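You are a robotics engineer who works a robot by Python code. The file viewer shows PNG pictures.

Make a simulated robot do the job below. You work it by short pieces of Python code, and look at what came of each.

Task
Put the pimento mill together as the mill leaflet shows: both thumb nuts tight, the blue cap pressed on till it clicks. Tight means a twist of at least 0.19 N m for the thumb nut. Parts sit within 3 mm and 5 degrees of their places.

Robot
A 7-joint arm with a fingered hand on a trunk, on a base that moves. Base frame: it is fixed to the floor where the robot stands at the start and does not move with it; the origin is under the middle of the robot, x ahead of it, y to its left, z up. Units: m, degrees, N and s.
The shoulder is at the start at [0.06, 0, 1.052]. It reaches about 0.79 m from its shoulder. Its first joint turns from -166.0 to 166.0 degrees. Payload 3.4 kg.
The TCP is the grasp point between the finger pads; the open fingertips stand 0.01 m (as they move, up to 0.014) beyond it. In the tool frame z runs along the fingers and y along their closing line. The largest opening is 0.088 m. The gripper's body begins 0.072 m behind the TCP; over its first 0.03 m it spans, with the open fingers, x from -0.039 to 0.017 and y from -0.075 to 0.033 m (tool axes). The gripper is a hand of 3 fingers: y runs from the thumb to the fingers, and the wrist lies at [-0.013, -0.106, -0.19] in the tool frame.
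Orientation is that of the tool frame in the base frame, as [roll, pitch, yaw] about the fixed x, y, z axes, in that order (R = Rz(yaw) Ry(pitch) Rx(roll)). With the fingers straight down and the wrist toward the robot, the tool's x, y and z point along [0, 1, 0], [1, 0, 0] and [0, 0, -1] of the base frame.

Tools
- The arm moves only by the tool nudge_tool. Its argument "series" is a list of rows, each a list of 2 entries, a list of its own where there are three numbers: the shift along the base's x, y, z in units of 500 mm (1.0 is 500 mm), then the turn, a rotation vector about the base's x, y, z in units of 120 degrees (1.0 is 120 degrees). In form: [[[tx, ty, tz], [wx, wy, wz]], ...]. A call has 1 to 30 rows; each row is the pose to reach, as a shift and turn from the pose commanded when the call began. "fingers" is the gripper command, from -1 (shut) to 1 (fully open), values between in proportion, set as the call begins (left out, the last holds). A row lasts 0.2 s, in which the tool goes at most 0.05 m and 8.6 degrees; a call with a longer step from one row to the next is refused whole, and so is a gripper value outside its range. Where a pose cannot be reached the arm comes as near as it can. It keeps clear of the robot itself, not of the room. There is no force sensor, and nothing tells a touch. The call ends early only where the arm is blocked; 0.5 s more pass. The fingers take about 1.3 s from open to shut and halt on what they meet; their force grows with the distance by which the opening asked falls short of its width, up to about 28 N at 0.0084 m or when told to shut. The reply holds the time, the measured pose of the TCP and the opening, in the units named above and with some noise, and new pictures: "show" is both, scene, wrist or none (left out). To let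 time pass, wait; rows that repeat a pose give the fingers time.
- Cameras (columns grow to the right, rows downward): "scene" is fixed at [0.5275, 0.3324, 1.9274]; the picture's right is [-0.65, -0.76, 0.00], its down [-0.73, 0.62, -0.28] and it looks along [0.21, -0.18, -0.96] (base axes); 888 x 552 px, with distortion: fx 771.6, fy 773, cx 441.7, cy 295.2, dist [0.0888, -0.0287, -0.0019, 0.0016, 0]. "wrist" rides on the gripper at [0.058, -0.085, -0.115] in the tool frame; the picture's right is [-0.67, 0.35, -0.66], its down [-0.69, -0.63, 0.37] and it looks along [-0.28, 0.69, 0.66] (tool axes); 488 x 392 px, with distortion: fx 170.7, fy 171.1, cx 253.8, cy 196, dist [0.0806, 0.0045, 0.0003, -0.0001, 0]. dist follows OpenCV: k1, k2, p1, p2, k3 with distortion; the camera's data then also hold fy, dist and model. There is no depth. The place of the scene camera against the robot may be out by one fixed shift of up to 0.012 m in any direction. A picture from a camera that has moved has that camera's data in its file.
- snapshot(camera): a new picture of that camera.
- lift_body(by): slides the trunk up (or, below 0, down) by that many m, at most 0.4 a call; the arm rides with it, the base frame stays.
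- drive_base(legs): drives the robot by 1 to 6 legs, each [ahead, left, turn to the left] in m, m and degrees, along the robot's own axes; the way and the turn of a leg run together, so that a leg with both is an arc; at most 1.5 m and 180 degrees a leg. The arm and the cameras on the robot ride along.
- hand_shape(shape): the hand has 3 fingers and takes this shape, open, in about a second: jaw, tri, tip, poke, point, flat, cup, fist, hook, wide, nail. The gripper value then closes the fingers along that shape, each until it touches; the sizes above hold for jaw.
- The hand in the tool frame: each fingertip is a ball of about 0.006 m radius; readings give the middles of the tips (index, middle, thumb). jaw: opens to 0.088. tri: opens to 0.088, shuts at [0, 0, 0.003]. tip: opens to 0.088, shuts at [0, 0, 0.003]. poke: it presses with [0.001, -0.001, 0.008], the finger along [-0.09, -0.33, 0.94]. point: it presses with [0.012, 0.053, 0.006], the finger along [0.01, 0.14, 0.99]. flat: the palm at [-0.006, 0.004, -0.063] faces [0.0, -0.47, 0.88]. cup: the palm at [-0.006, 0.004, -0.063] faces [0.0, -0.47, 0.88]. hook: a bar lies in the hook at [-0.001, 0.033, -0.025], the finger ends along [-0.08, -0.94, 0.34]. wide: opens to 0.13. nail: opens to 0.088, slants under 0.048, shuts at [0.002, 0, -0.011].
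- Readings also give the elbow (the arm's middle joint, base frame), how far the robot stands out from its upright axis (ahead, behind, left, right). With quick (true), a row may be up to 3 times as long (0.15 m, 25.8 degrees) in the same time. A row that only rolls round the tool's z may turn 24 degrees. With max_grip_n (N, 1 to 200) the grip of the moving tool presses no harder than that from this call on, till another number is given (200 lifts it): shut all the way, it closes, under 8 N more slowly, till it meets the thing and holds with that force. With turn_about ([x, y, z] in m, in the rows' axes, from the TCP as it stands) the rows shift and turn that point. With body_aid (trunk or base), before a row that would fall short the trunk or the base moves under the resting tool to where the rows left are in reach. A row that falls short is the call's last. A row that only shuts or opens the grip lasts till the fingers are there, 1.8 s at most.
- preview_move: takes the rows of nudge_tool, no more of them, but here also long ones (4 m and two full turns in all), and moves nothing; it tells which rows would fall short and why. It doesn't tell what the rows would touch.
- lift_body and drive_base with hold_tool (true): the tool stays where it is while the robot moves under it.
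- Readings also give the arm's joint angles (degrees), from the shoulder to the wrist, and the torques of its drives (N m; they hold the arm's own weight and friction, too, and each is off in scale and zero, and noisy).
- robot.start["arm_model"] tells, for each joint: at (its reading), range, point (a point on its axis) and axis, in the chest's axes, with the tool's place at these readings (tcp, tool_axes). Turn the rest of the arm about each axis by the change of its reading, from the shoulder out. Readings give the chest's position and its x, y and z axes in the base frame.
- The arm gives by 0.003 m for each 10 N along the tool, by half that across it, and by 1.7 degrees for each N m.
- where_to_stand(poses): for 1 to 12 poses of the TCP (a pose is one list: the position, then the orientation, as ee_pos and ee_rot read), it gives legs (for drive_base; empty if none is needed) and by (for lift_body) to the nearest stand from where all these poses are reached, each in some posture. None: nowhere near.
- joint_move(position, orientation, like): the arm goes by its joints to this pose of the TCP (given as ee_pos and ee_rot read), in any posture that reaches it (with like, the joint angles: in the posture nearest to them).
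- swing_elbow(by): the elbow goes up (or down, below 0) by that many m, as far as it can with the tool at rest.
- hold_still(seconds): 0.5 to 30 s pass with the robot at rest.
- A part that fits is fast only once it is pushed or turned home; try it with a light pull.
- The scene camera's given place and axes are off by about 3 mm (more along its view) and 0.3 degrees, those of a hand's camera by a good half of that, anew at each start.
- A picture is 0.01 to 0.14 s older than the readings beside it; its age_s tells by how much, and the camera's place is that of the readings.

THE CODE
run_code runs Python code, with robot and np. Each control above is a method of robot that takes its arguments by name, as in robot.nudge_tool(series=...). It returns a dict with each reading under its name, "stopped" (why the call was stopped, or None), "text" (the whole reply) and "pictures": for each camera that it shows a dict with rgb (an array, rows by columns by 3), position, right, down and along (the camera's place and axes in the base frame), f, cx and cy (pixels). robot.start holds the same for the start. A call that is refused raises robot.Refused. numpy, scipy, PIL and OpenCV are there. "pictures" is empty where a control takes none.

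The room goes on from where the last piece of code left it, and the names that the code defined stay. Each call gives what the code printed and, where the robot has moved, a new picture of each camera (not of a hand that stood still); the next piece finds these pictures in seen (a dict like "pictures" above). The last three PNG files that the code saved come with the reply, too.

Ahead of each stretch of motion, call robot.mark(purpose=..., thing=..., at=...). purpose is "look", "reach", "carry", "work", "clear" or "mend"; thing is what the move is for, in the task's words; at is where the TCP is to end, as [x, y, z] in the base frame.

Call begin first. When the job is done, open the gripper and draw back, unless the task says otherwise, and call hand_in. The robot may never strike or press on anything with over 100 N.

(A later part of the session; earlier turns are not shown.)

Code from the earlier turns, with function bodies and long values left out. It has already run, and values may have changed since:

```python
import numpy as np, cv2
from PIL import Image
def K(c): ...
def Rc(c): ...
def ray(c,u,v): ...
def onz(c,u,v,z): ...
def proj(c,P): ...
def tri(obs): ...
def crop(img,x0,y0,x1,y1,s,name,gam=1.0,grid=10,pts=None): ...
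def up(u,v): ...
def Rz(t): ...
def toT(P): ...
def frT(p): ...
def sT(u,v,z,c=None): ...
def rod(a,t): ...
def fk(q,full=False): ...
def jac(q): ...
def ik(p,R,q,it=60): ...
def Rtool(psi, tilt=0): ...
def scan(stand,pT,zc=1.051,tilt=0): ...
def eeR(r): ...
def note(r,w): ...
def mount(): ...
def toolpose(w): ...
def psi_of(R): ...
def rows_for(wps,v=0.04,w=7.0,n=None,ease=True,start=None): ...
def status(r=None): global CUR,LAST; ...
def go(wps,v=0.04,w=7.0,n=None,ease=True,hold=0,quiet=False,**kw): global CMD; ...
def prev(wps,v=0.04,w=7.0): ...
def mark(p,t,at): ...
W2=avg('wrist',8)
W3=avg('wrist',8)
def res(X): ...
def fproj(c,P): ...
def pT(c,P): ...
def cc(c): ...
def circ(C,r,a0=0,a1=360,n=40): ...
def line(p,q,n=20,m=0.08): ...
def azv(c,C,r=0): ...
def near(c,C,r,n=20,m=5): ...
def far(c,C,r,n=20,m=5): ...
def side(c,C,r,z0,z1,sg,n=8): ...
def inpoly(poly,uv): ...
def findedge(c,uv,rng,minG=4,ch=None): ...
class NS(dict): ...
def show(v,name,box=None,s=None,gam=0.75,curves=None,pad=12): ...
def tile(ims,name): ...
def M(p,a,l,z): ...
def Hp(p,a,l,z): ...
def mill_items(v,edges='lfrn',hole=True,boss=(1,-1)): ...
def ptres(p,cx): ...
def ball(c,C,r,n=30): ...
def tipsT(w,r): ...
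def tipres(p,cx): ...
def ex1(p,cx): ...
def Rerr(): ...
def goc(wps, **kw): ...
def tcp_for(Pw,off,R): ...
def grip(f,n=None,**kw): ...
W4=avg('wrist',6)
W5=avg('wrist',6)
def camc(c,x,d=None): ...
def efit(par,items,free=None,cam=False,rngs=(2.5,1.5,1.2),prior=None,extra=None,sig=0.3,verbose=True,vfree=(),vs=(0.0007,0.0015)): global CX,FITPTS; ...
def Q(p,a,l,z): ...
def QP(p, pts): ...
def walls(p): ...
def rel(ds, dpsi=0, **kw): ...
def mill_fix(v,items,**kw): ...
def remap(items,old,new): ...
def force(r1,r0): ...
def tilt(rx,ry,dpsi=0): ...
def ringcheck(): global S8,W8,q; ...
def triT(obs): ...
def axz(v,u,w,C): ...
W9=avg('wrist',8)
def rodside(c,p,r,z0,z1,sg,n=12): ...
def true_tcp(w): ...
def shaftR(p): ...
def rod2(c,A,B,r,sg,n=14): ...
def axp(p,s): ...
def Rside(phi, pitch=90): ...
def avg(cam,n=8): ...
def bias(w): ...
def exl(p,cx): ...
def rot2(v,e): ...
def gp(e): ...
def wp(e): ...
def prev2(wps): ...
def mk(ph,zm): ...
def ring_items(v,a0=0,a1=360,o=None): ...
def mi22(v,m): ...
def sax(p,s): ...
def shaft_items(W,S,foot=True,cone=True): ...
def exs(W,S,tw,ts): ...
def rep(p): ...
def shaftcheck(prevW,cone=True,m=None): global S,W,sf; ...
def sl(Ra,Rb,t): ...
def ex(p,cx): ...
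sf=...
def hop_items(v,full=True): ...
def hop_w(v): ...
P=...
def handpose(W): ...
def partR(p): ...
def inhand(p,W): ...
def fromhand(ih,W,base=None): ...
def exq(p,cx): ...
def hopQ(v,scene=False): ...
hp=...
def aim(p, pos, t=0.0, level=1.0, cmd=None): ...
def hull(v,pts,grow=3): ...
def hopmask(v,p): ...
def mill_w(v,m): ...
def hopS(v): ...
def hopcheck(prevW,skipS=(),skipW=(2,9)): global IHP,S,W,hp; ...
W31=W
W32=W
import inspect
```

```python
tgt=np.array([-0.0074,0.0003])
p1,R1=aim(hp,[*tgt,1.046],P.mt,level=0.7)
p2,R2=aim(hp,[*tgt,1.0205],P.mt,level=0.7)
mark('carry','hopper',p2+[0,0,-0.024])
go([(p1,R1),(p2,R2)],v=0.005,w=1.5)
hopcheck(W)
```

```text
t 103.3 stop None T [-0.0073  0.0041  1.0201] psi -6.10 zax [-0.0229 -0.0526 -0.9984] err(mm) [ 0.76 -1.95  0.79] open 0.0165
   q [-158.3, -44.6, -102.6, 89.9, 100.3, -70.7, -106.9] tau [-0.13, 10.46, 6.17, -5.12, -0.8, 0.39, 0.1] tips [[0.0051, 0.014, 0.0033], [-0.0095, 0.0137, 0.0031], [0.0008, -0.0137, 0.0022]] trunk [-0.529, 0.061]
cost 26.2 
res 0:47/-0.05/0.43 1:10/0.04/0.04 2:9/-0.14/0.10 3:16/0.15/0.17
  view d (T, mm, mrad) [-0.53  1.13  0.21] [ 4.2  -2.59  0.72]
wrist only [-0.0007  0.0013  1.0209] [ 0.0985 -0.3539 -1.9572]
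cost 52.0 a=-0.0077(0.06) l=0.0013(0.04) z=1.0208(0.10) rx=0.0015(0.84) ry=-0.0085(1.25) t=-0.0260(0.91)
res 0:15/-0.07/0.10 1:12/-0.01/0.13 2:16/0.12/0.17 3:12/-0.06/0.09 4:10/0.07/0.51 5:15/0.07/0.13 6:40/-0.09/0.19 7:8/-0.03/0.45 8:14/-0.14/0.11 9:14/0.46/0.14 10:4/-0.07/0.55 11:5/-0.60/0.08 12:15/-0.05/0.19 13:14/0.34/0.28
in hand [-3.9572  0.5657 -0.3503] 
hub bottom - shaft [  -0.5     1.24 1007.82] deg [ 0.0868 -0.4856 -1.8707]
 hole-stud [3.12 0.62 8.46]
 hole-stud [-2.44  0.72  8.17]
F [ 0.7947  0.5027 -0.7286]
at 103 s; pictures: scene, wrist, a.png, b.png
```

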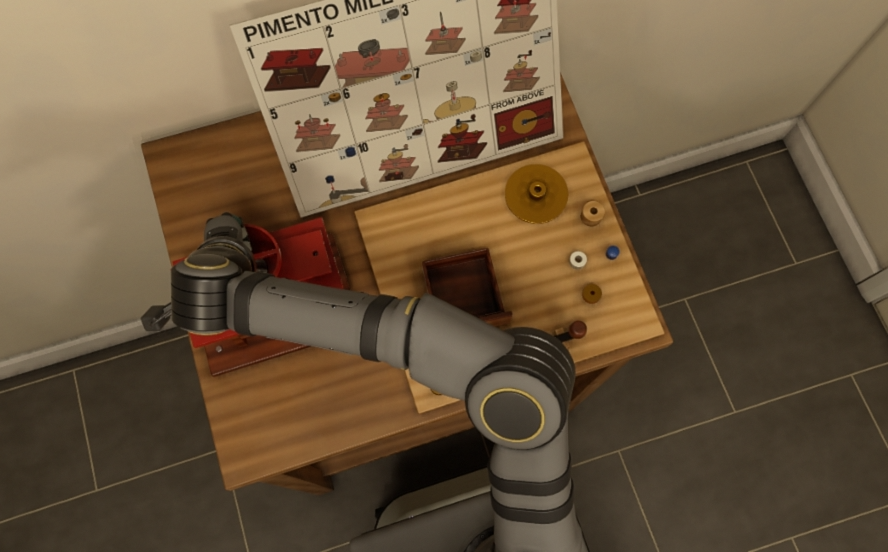

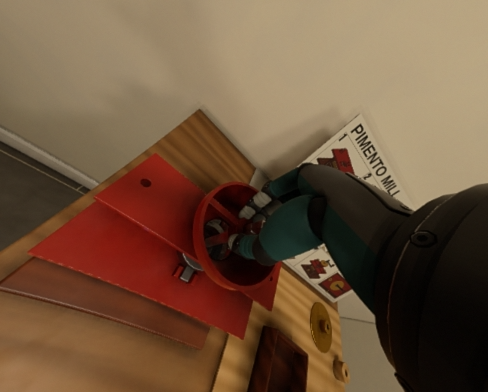

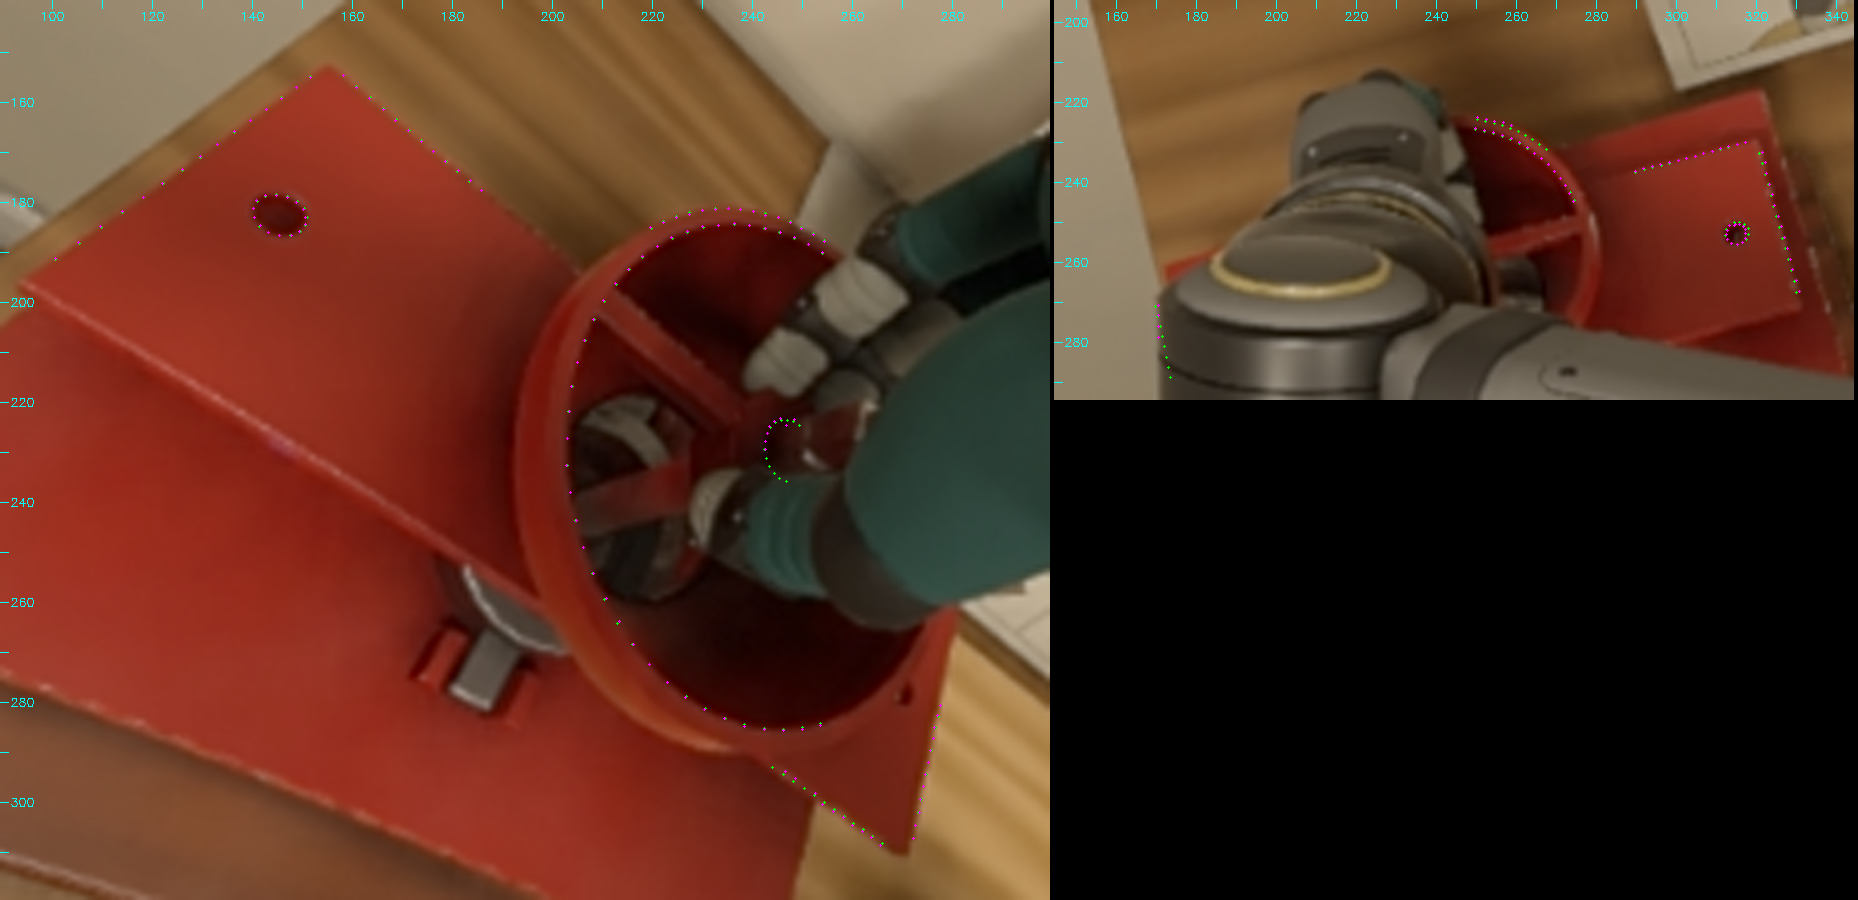

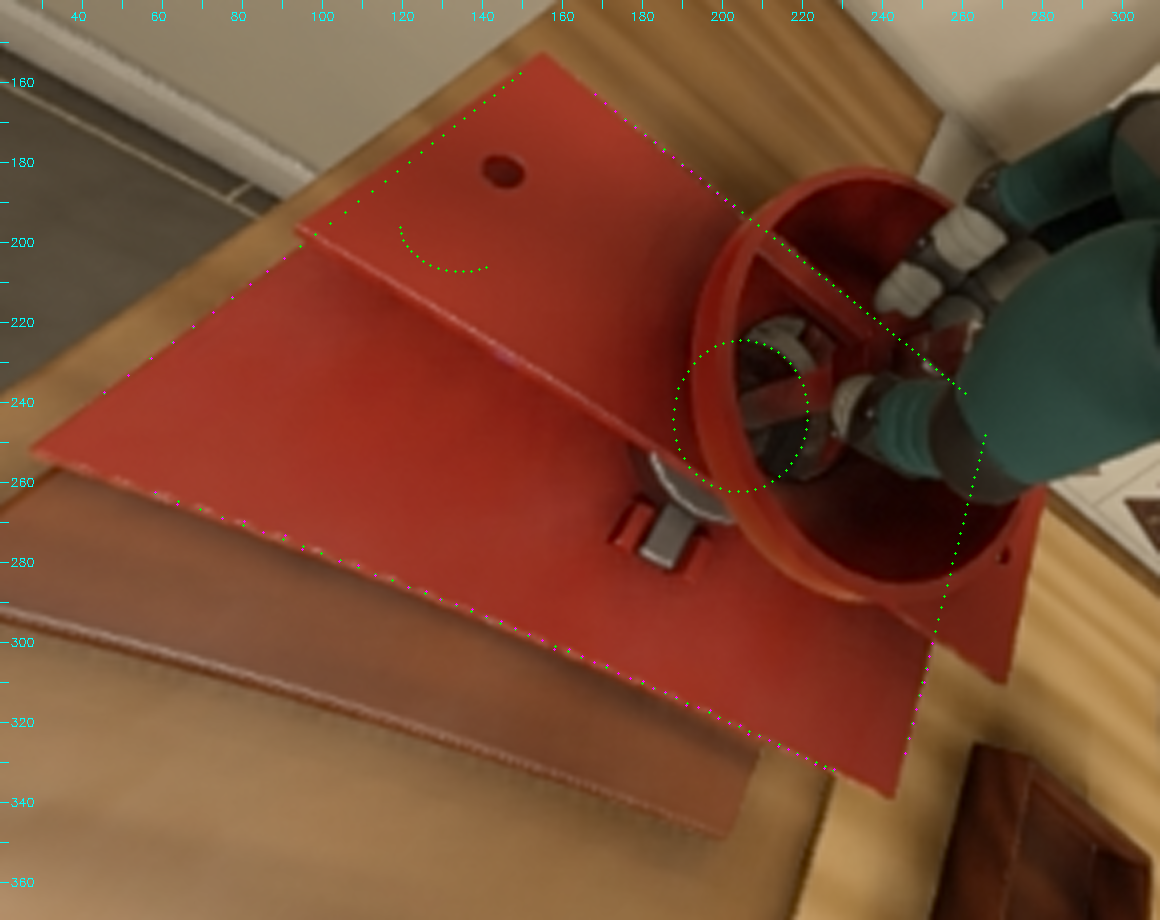

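```python
p1,R1=aim(hp,[hp.a-0.0002,hp.l-0.0004,hp.z-0.0063],P.mt,level=0.3)
go([(p1,R1)],v=0.003,w=0.8)
hopcheck(W,skipS=(2,))
```

```text
t 104.2 stop None T [-0.0062  0.0043  1.0147] psi -4.41 zax [-0.0199 -0.0544 -0.9983] err(mm) [ 2.25 -1.34  1.68] open 0.0165
   q [-157.5, -45.1, -102.4, 91.1, 99.7, -69.3, -107.7] tau [0.07, 10.61, 6.79, -5.04, -0.77, 0.35, 0.06] tips [[0.0051, 0.014, 0.0033], [-0.0095, 0.0137, 0.0031], [0.0008, -0.0137, 0.0022]] trunk [-0.529, 0.061]
cost 21.0 
res 0:45/-0.03/0.40 1:9/0.03/0.11 2:9/-0.11/0.08 3:16/0.09/0.08
  view d (T, mm, mrad) [-1.92  0.82 -0.7 ] [ 3.44 -1.72 -1.82]
wrist only [-0.0009  0.0012  1.0145] [ 0.2723 -0.2364 -0.3666]
cost 37.0 a=-0.0078(0.06) l=0.0011(0.04) z=1.0145(0.10) rx=0.0048(0.85) ry=-0.0089(1.72) t=0.0012(1.24)
res 0:15/-0.07/0.12 1:1/-0.70/0.00 2:16/0.18/0.29 3:12/-0.05/0.10 4:6/0.29/0.18 5:15/0.07/0.10 6:40/-0.11/0.15 7:6/-0.08/0.08 8:14/-0.18/0.15 9:14/0.26/0.25 10:5/-0.64/0.13 11:15/-0.19/0.19 12:14/0.23/0.21
in hand [-3.986   0.5875 -0.3107] 
hub bottom - shaft [  -0.62    1.13 1001.47] deg [ 0.2755 -0.5106 -0.3102]
 hole-stud [0.68 0.66 2.38]
 hole-stud [-0.24  0.7   1.57]
F [ 1.9656  0.8612 -1.8094]
at 104 s; pictures: scene, wrist, a.png, b.png
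```

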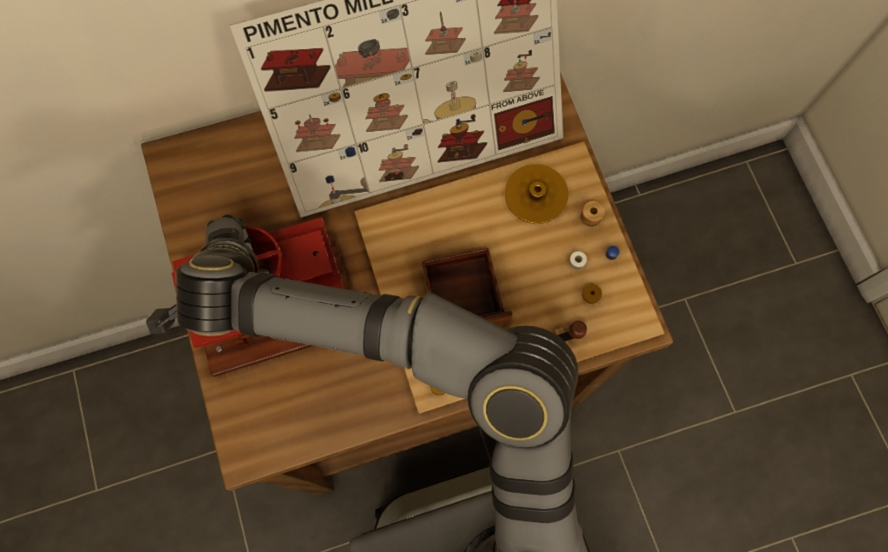

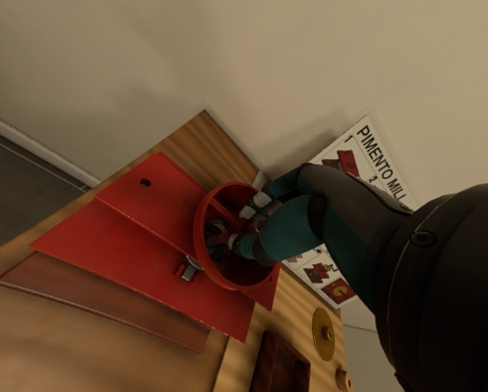

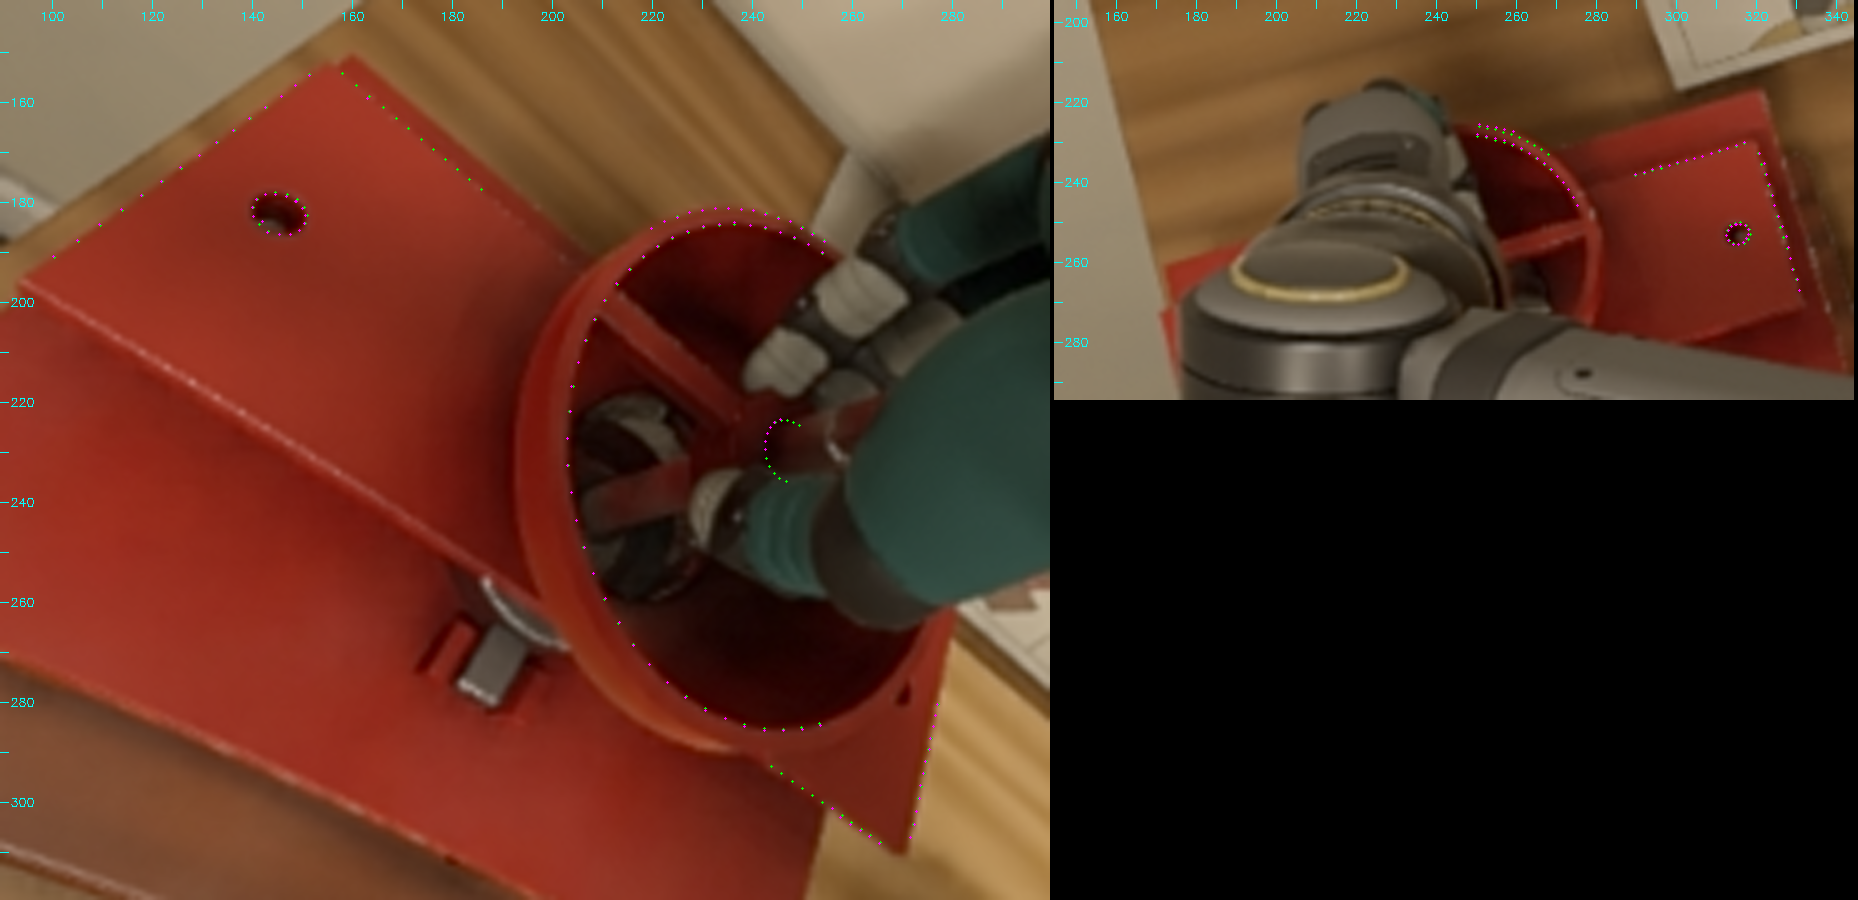

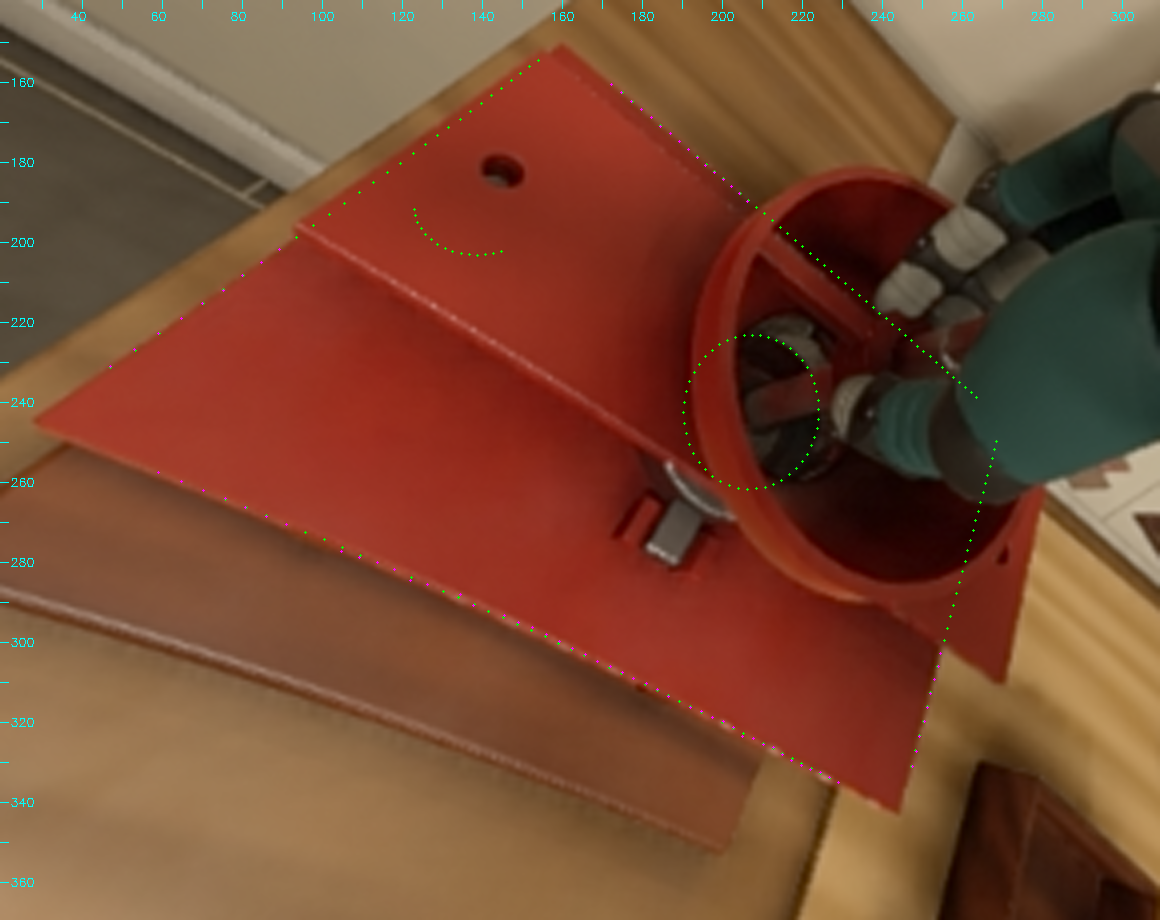

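```python
p1,R1=aim(hp,[hp.a-0.0002,hp.l-0.0006,hp.z-0.001],P.mt,level=0.0)
go([(p1,R1),(p1+[0,0,-0.0065],R1)],v=0.002,w=0.5)
hopcheck(W,skipS=())
```

```text
t 105.5 stop None T [-0.0079  0.004   1.006 ] psi -3.86 zax [-0.0218 -0.0528 -0.9984] err(mm) [ 0.81 -1.05  0.57] open 0.0165
   q [-157.2, -44.5, -103.7, 92.5, 100.0, -67.3, -107.5] tau [-0.07, 10.26, 6.16, -4.99, -0.74, 0.42, 0.12] tips [[0.0051, 0.014, 0.0033], [-0.0095, 0.0137, 0.0031], [0.0008, -0.0137, 0.0022]] trunk [-0.529, 0.061]
cost 18.8 
res 0:37/-0.01/0.48 1:9/0.03/0.07 2:8/-0.08/0.05 3:16/0.07/0.07
  view d (T, mm, mrad) [-0.6  -0.19  0.23] [ 2.25 -1.74  0.75]
wrist only [-0.0012 -0.0001  1.0069] [ 0.6816 -0.1605  0.4529]
cost 41.4 a=-0.0082(0.06) l=-0.0001(0.04) z=1.0068(0.10) rx=0.0118(0.83) ry=-0.0056(1.59) t=0.0145(1.19)
res 0:15/-0.05/0.24 1:3/-0.35/0.07 2:13/0.27/0.42 3:12/-0.08/0.09 4:8/-0.09/0.56 5:15/0.03/0.06 6:40/-0.10/0.14 7:4/0.06/0.09 8:14/-0.08/0.13 9:14/0.32/0.19 10:8/-0.11/0.17 11:2/-0.66/0.02 12:15/-0.09/0.18 13:9/0.73/0.29
in hand [-3.947   0.4634 -0.3585] 
hub bottom - shaft [ -1.08  -0.05 993.83] deg [ 0.6763 -0.3231  0.4535]
 hole-stud [-1.03 -0.28 -4.66]
 hole-stud [ 0.33 -0.21 -6.66]
F [ 0.8009  0.4603 -0.3373]
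at 106 s; pictures: scene, wrist, a.png, b.png
```

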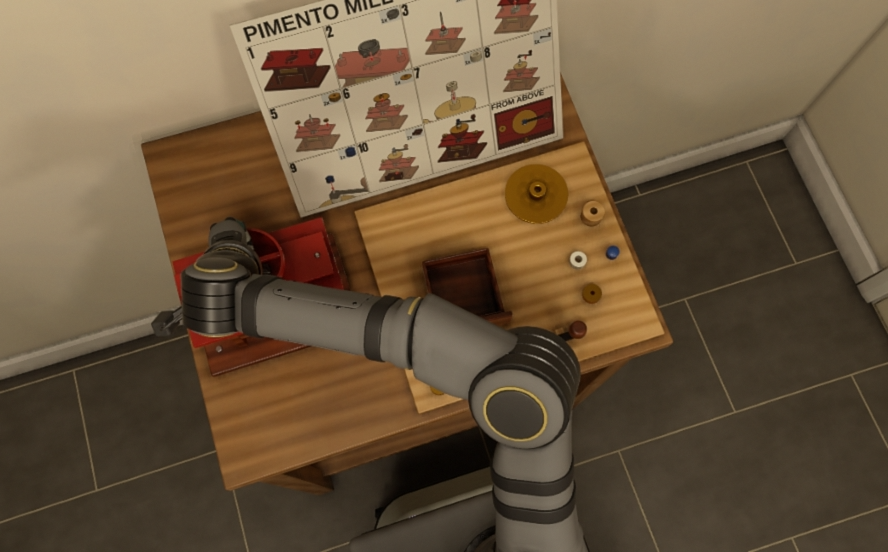

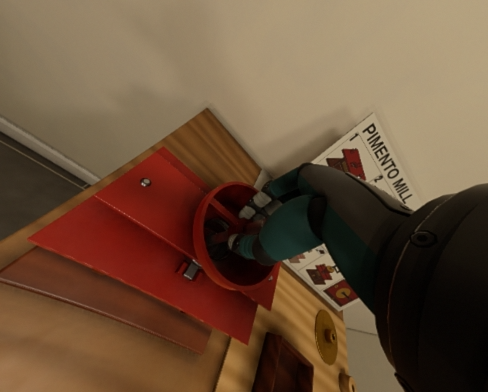

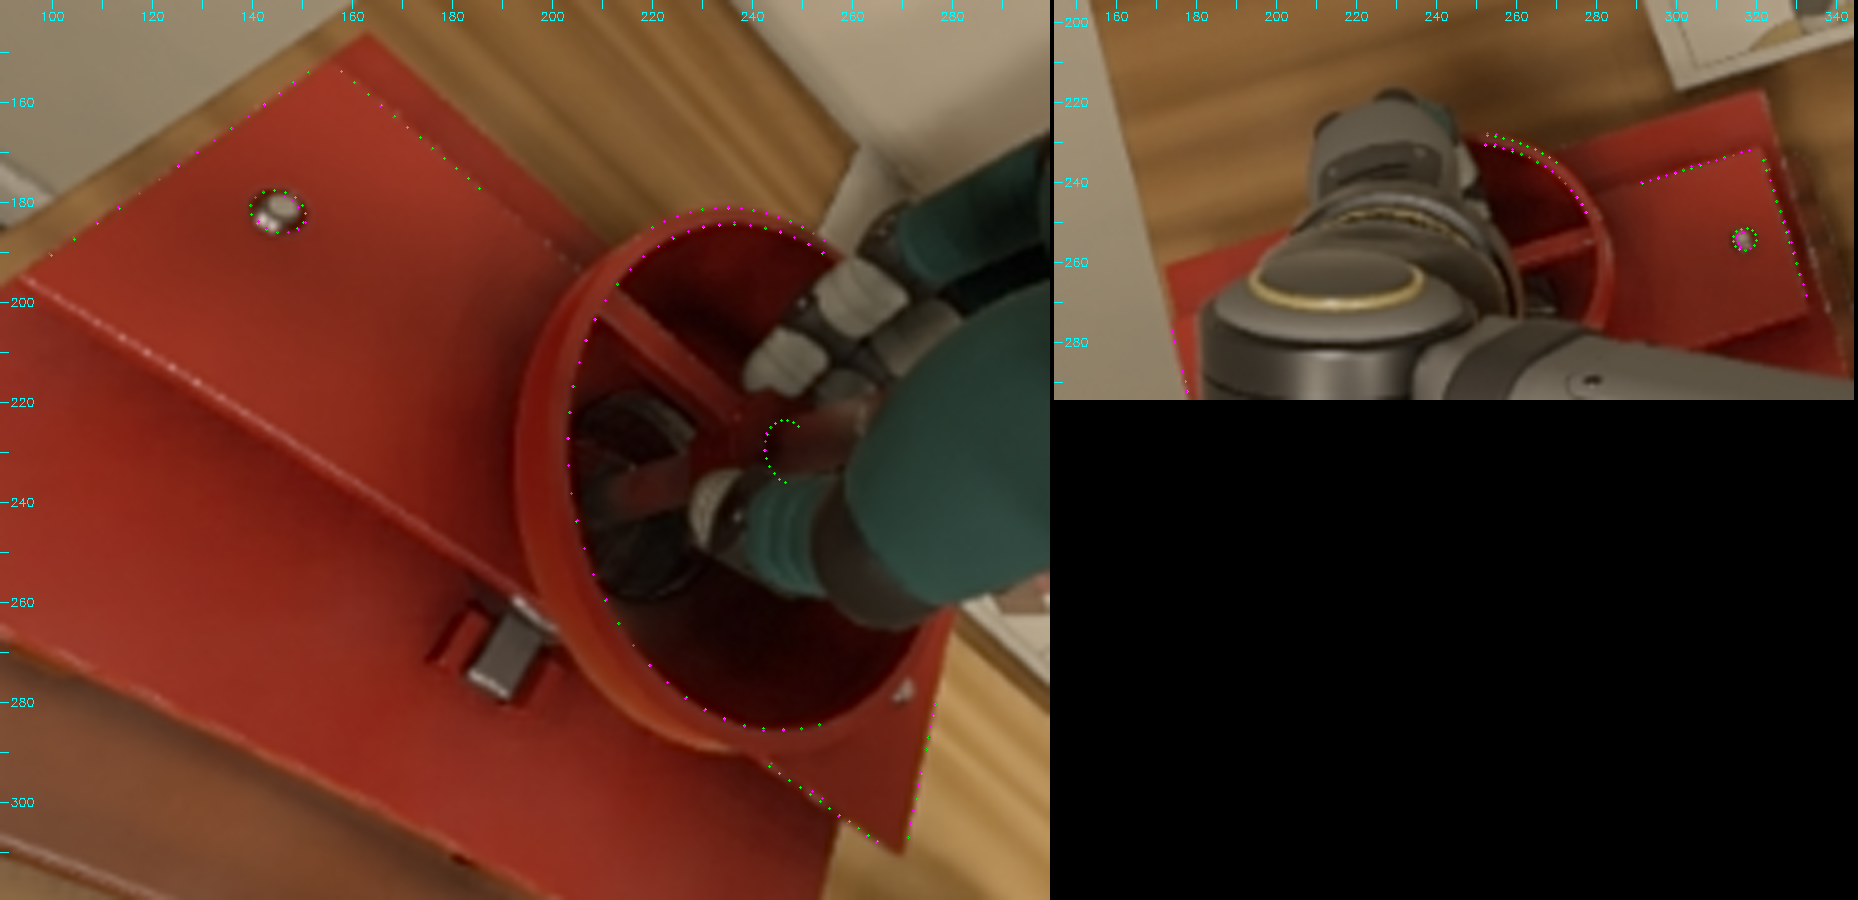

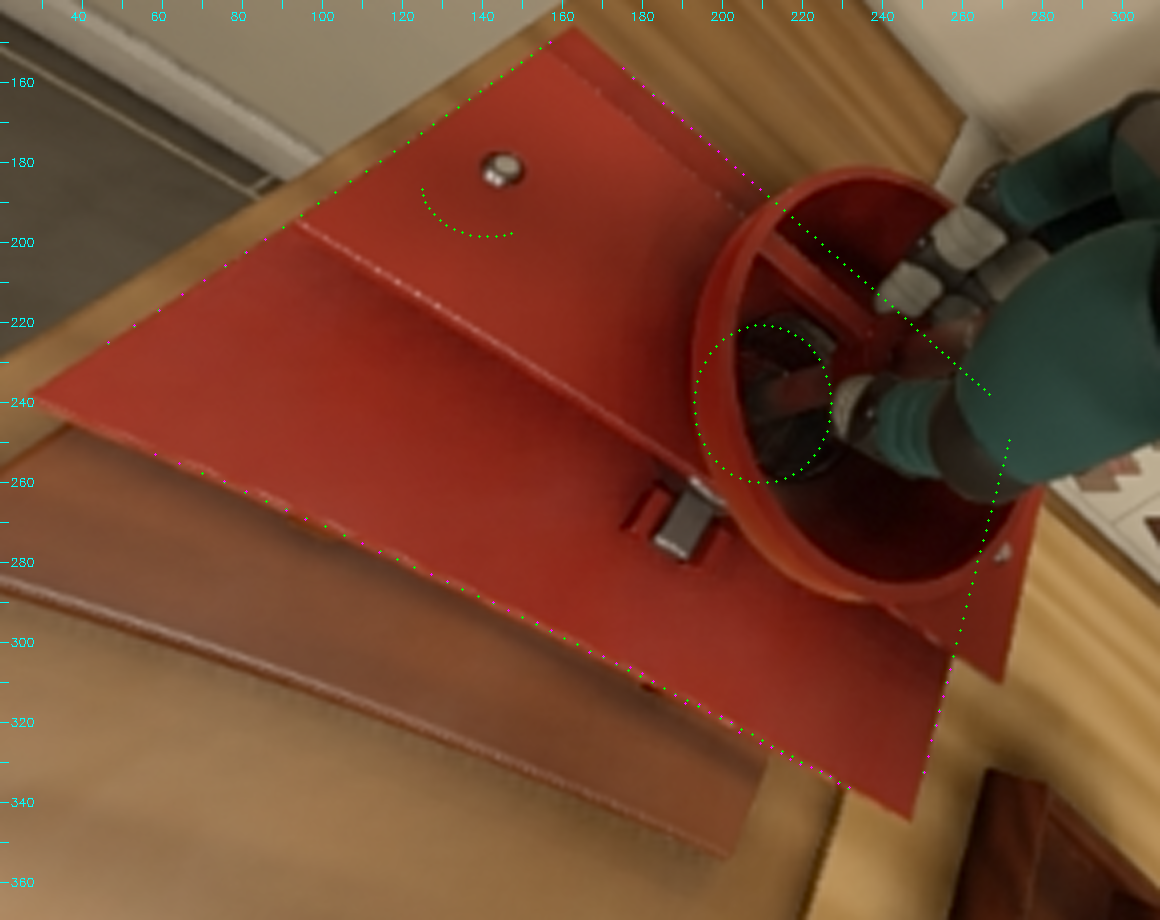

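```python
rel([0.0002,0.0002,-0.0112],v=0.003)
hopcheck(W,skipS=())
```

```text
t 106.7 stop None T [-0.007   0.005   0.9968] psi -3.84 zax [-0.0211 -0.0535 -0.9983] err(mm) [ 1.44 -0.25  2.57] open 0.0162
   q [-157.5, -45.2, -104.5, 93.3, 98.8, -66.5, -106.2] tau [-0.56, 9.39, 5.51, -4.17, -0.52, 0.34, 0.07] tips [[0.0051, 0.014, 0.0033], [-0.0095, 0.0137, 0.0031], [0.001, -0.0129, 0.0034]] trunk [-0.529, 0.061]
   moved(mm) [ 0.83  1.   -9.2 ]
cost 18.8 
res 0:42/0.01/0.41 1:11/0.02/0.11 2:8/-0.09/0.10 3:16/0.08/0.11
  view d (T, mm, mrad) [-1.18 -0.65  0.03] [ 2.56 -2.24  0.74]
wrist only [-0.0016  0.0009  0.9989] [0.6462 0.7084 0.7106]
cost 67.6 a=-0.0082(0.06) l=0.0006(0.05) z=0.9981(0.11) rx=0.0067(0.96) ry=0.0020(1.45) t=0.0221(1.24)
res 0:9/-1.21/0.25 1:5/-0.07/0.13 2:6/0.18/0.44 3:12/0.08/0.12 4:3/0.08/0.58 5:15/0.12/0.08 6:40/-0.05/0.10 7:6/-0.19/0.15 8:14/0.02/0.14 9:13/0.56/0.11 10:6/-0.08/0.61 12:15/-0.29/0.15 13:7/0.38/0.43
in hand [-3.8593  0.2124 -1.0792] 
hub bottom - shaft [ -1.16   0.57 985.15] deg [0.3865 0.1157 0.8879]
 hole-stud [ -2.03   0.14 -13.77]
 hole-stud [  0.61   0.23 -14.93]
F [ 1.0808 -0.0372  2.3068]
at 107 s; pictures: scene, wrist, a.png, b.png
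```

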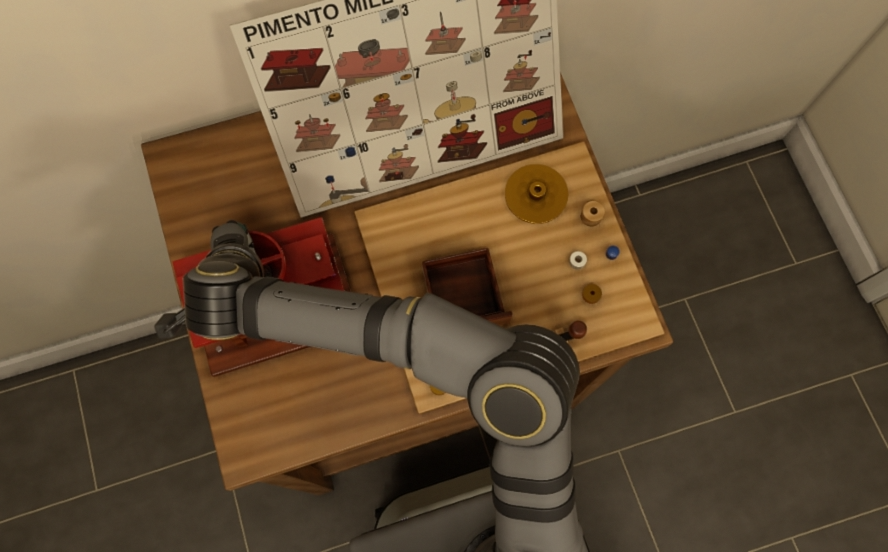

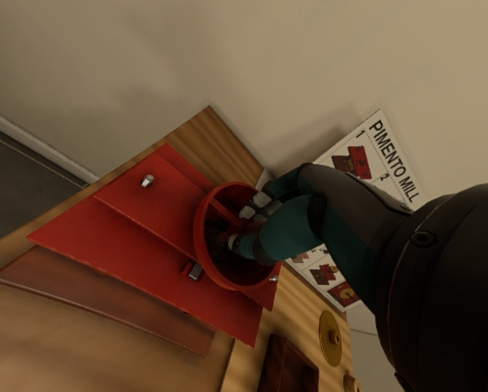

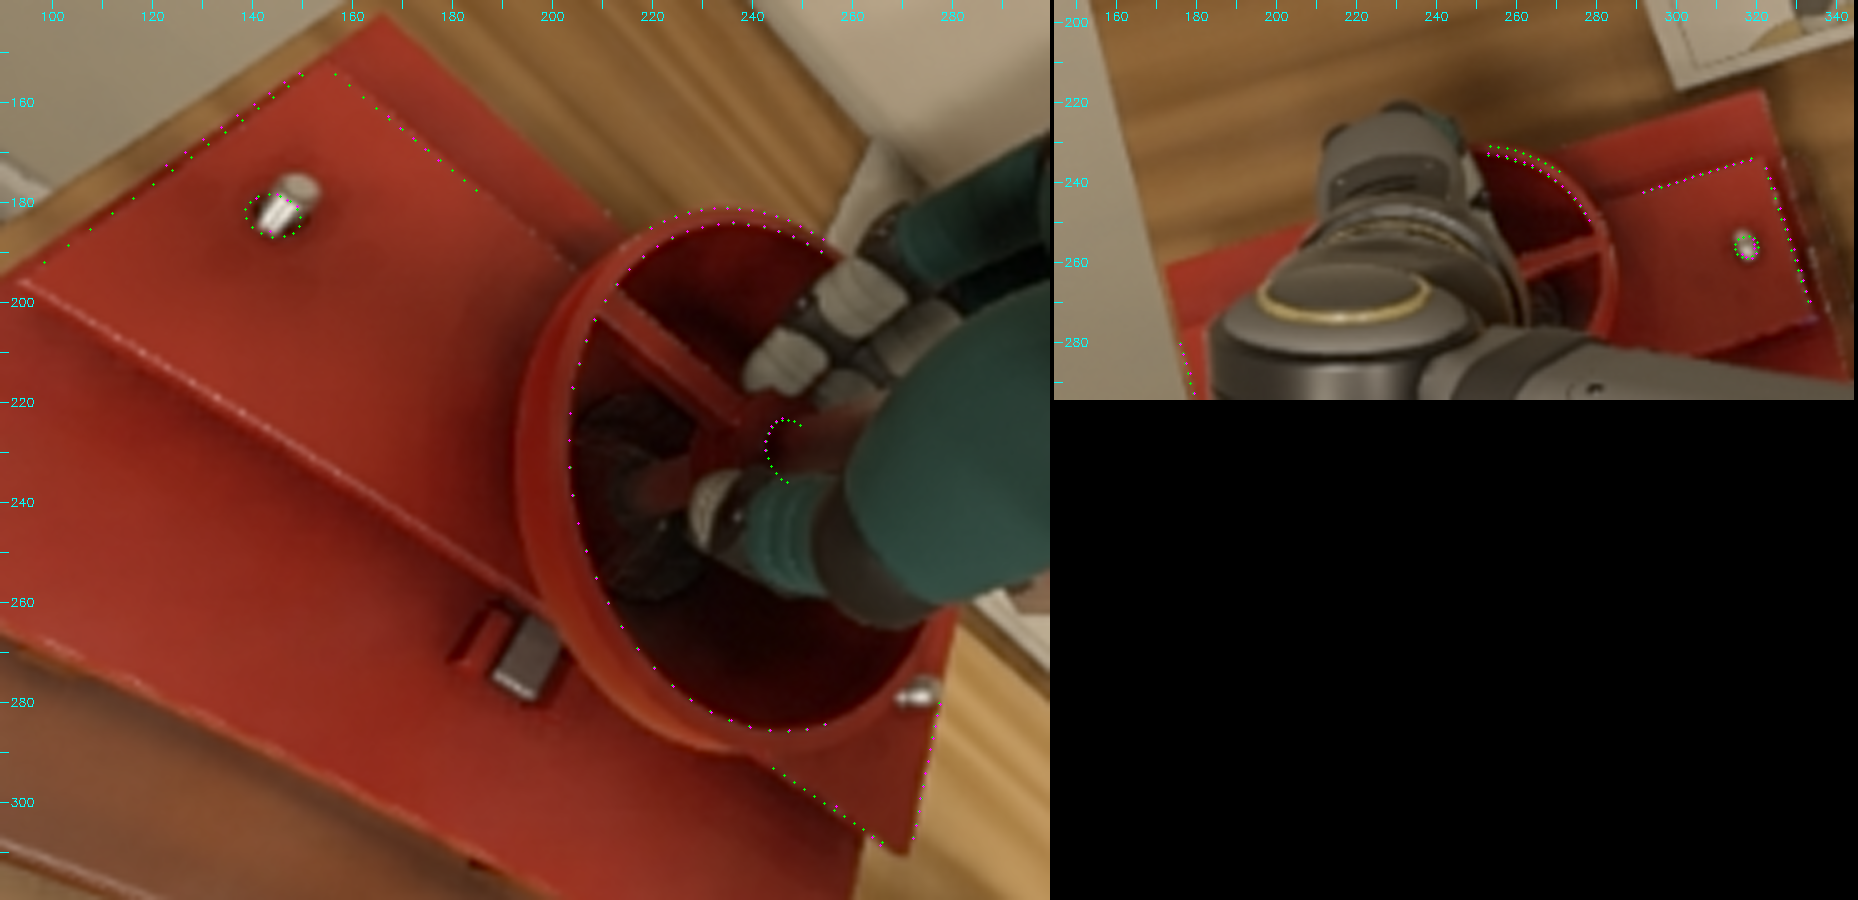

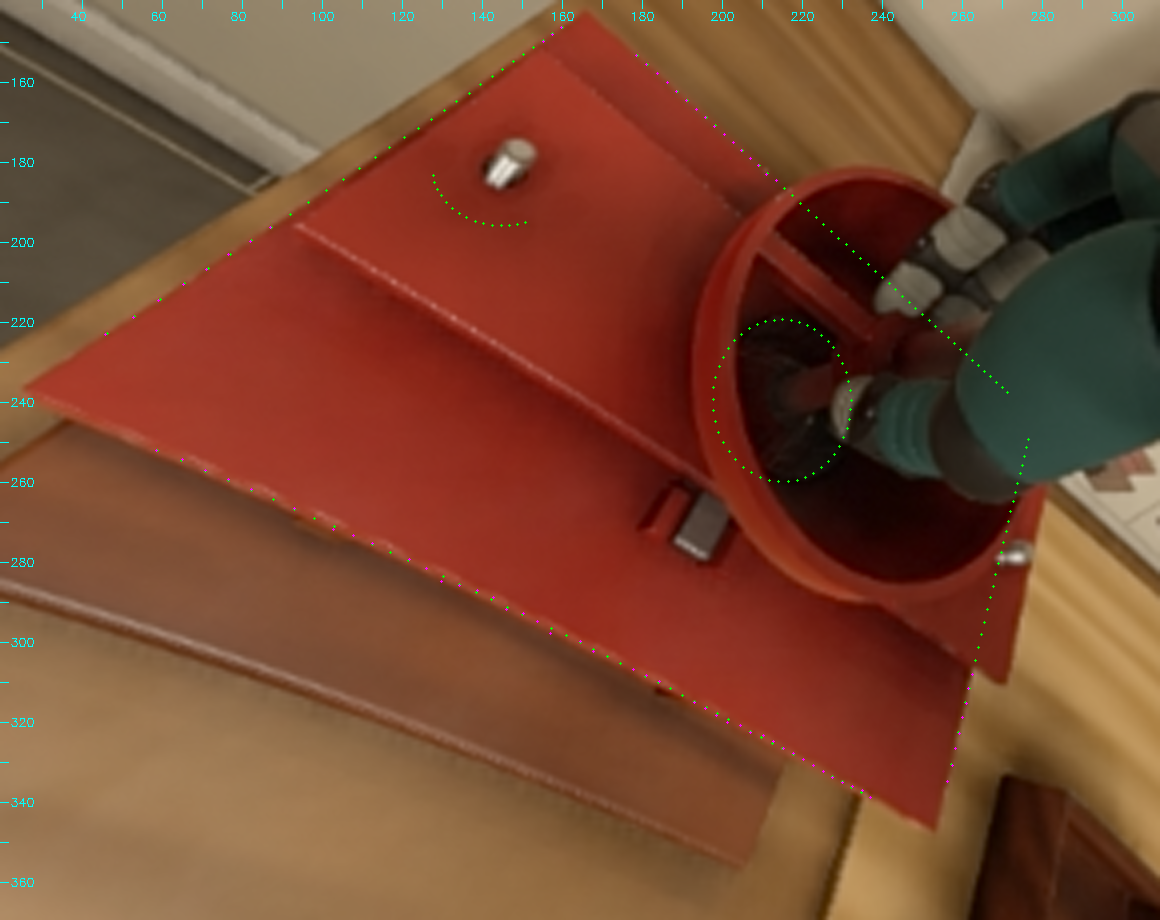

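```python
W36=W;S36=S
# finger profile: draw a y-z grid in the plane of the index finger and thumb on the wrist picture
def toolgrid(v,x,name,box=(180,100,420,330),s=5,ys=np.arange(-0.06,0.061,0.01),zs=np.arange(-0.09,0.011,0.01)):
    t,R=handpose(v); a=crop(v,*box,s,None,0.55)
    f=lambda q:np.round((pT(cc(v),t+np.array(q)@R.T)-box[:2]+.5)*s).astype(np.int32)
    for y in ys:
        q=f([[x,y,z] for z in np.linspace(zs[0],zs[-1],30)]); cv2.polylines(a,[q],False,(0,255,0) if abs(y)>1e-6 else (255,255,0),1); cv2.putText(a,'%d'%round(y*1e3),tuple(map(int,q[-1])),0,0.4,(255,255,255),1)
    for z in zs:
        q=f([[x,y,z] for y in np.linspace(ys[0],ys[-1],30)]); cv2.polylines(a,[q],False,(0,200,255),1); cv2.putText(a,'%d'%round(z*1e3),tuple(map(int,q[-1])),0,0.4,(255,255,0),1)
    Image.fromarray(a).save(name)
toolgrid(W,0.005,'a.png')
ims=[]
for v in (W2,W3,W4,W5,W9):
    for c in([P.n1a,P.n1l,0.855],[P.n2a,P.n2l,0.855]):
        u=pT(cc(v),np.array([c]))[0]; d=np.linalg.norm(toT(v['position'])-c)
        print(np.round(u),round(d,3))
        if 20<u[0]<468 and 20<u[1]<372 and d<0.3: ims.append(crop(v,u[0]-20,u[1]-20,u[0]+20,u[1]+20,8,None,0.7))
if ims: tile(ims[:6],'b.png')
crop(S,270,90,370,170,10,'c.png',0.9)
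```

```text
[202. 330.] 0.332
[308. 333.] 0.507
[-4286.  1550.] 0.207
[252. 299.] 0.232
[-81105.  20174.] 0.164
[287. 292.] 0.204
[-85106.  20999.] 0.164
[287. 292.] 0.203
[-1995313.   619156.] 0.374
[ 71. 382.] 0.294
at 107 s; pictures: a.png, b.png, c.png
```

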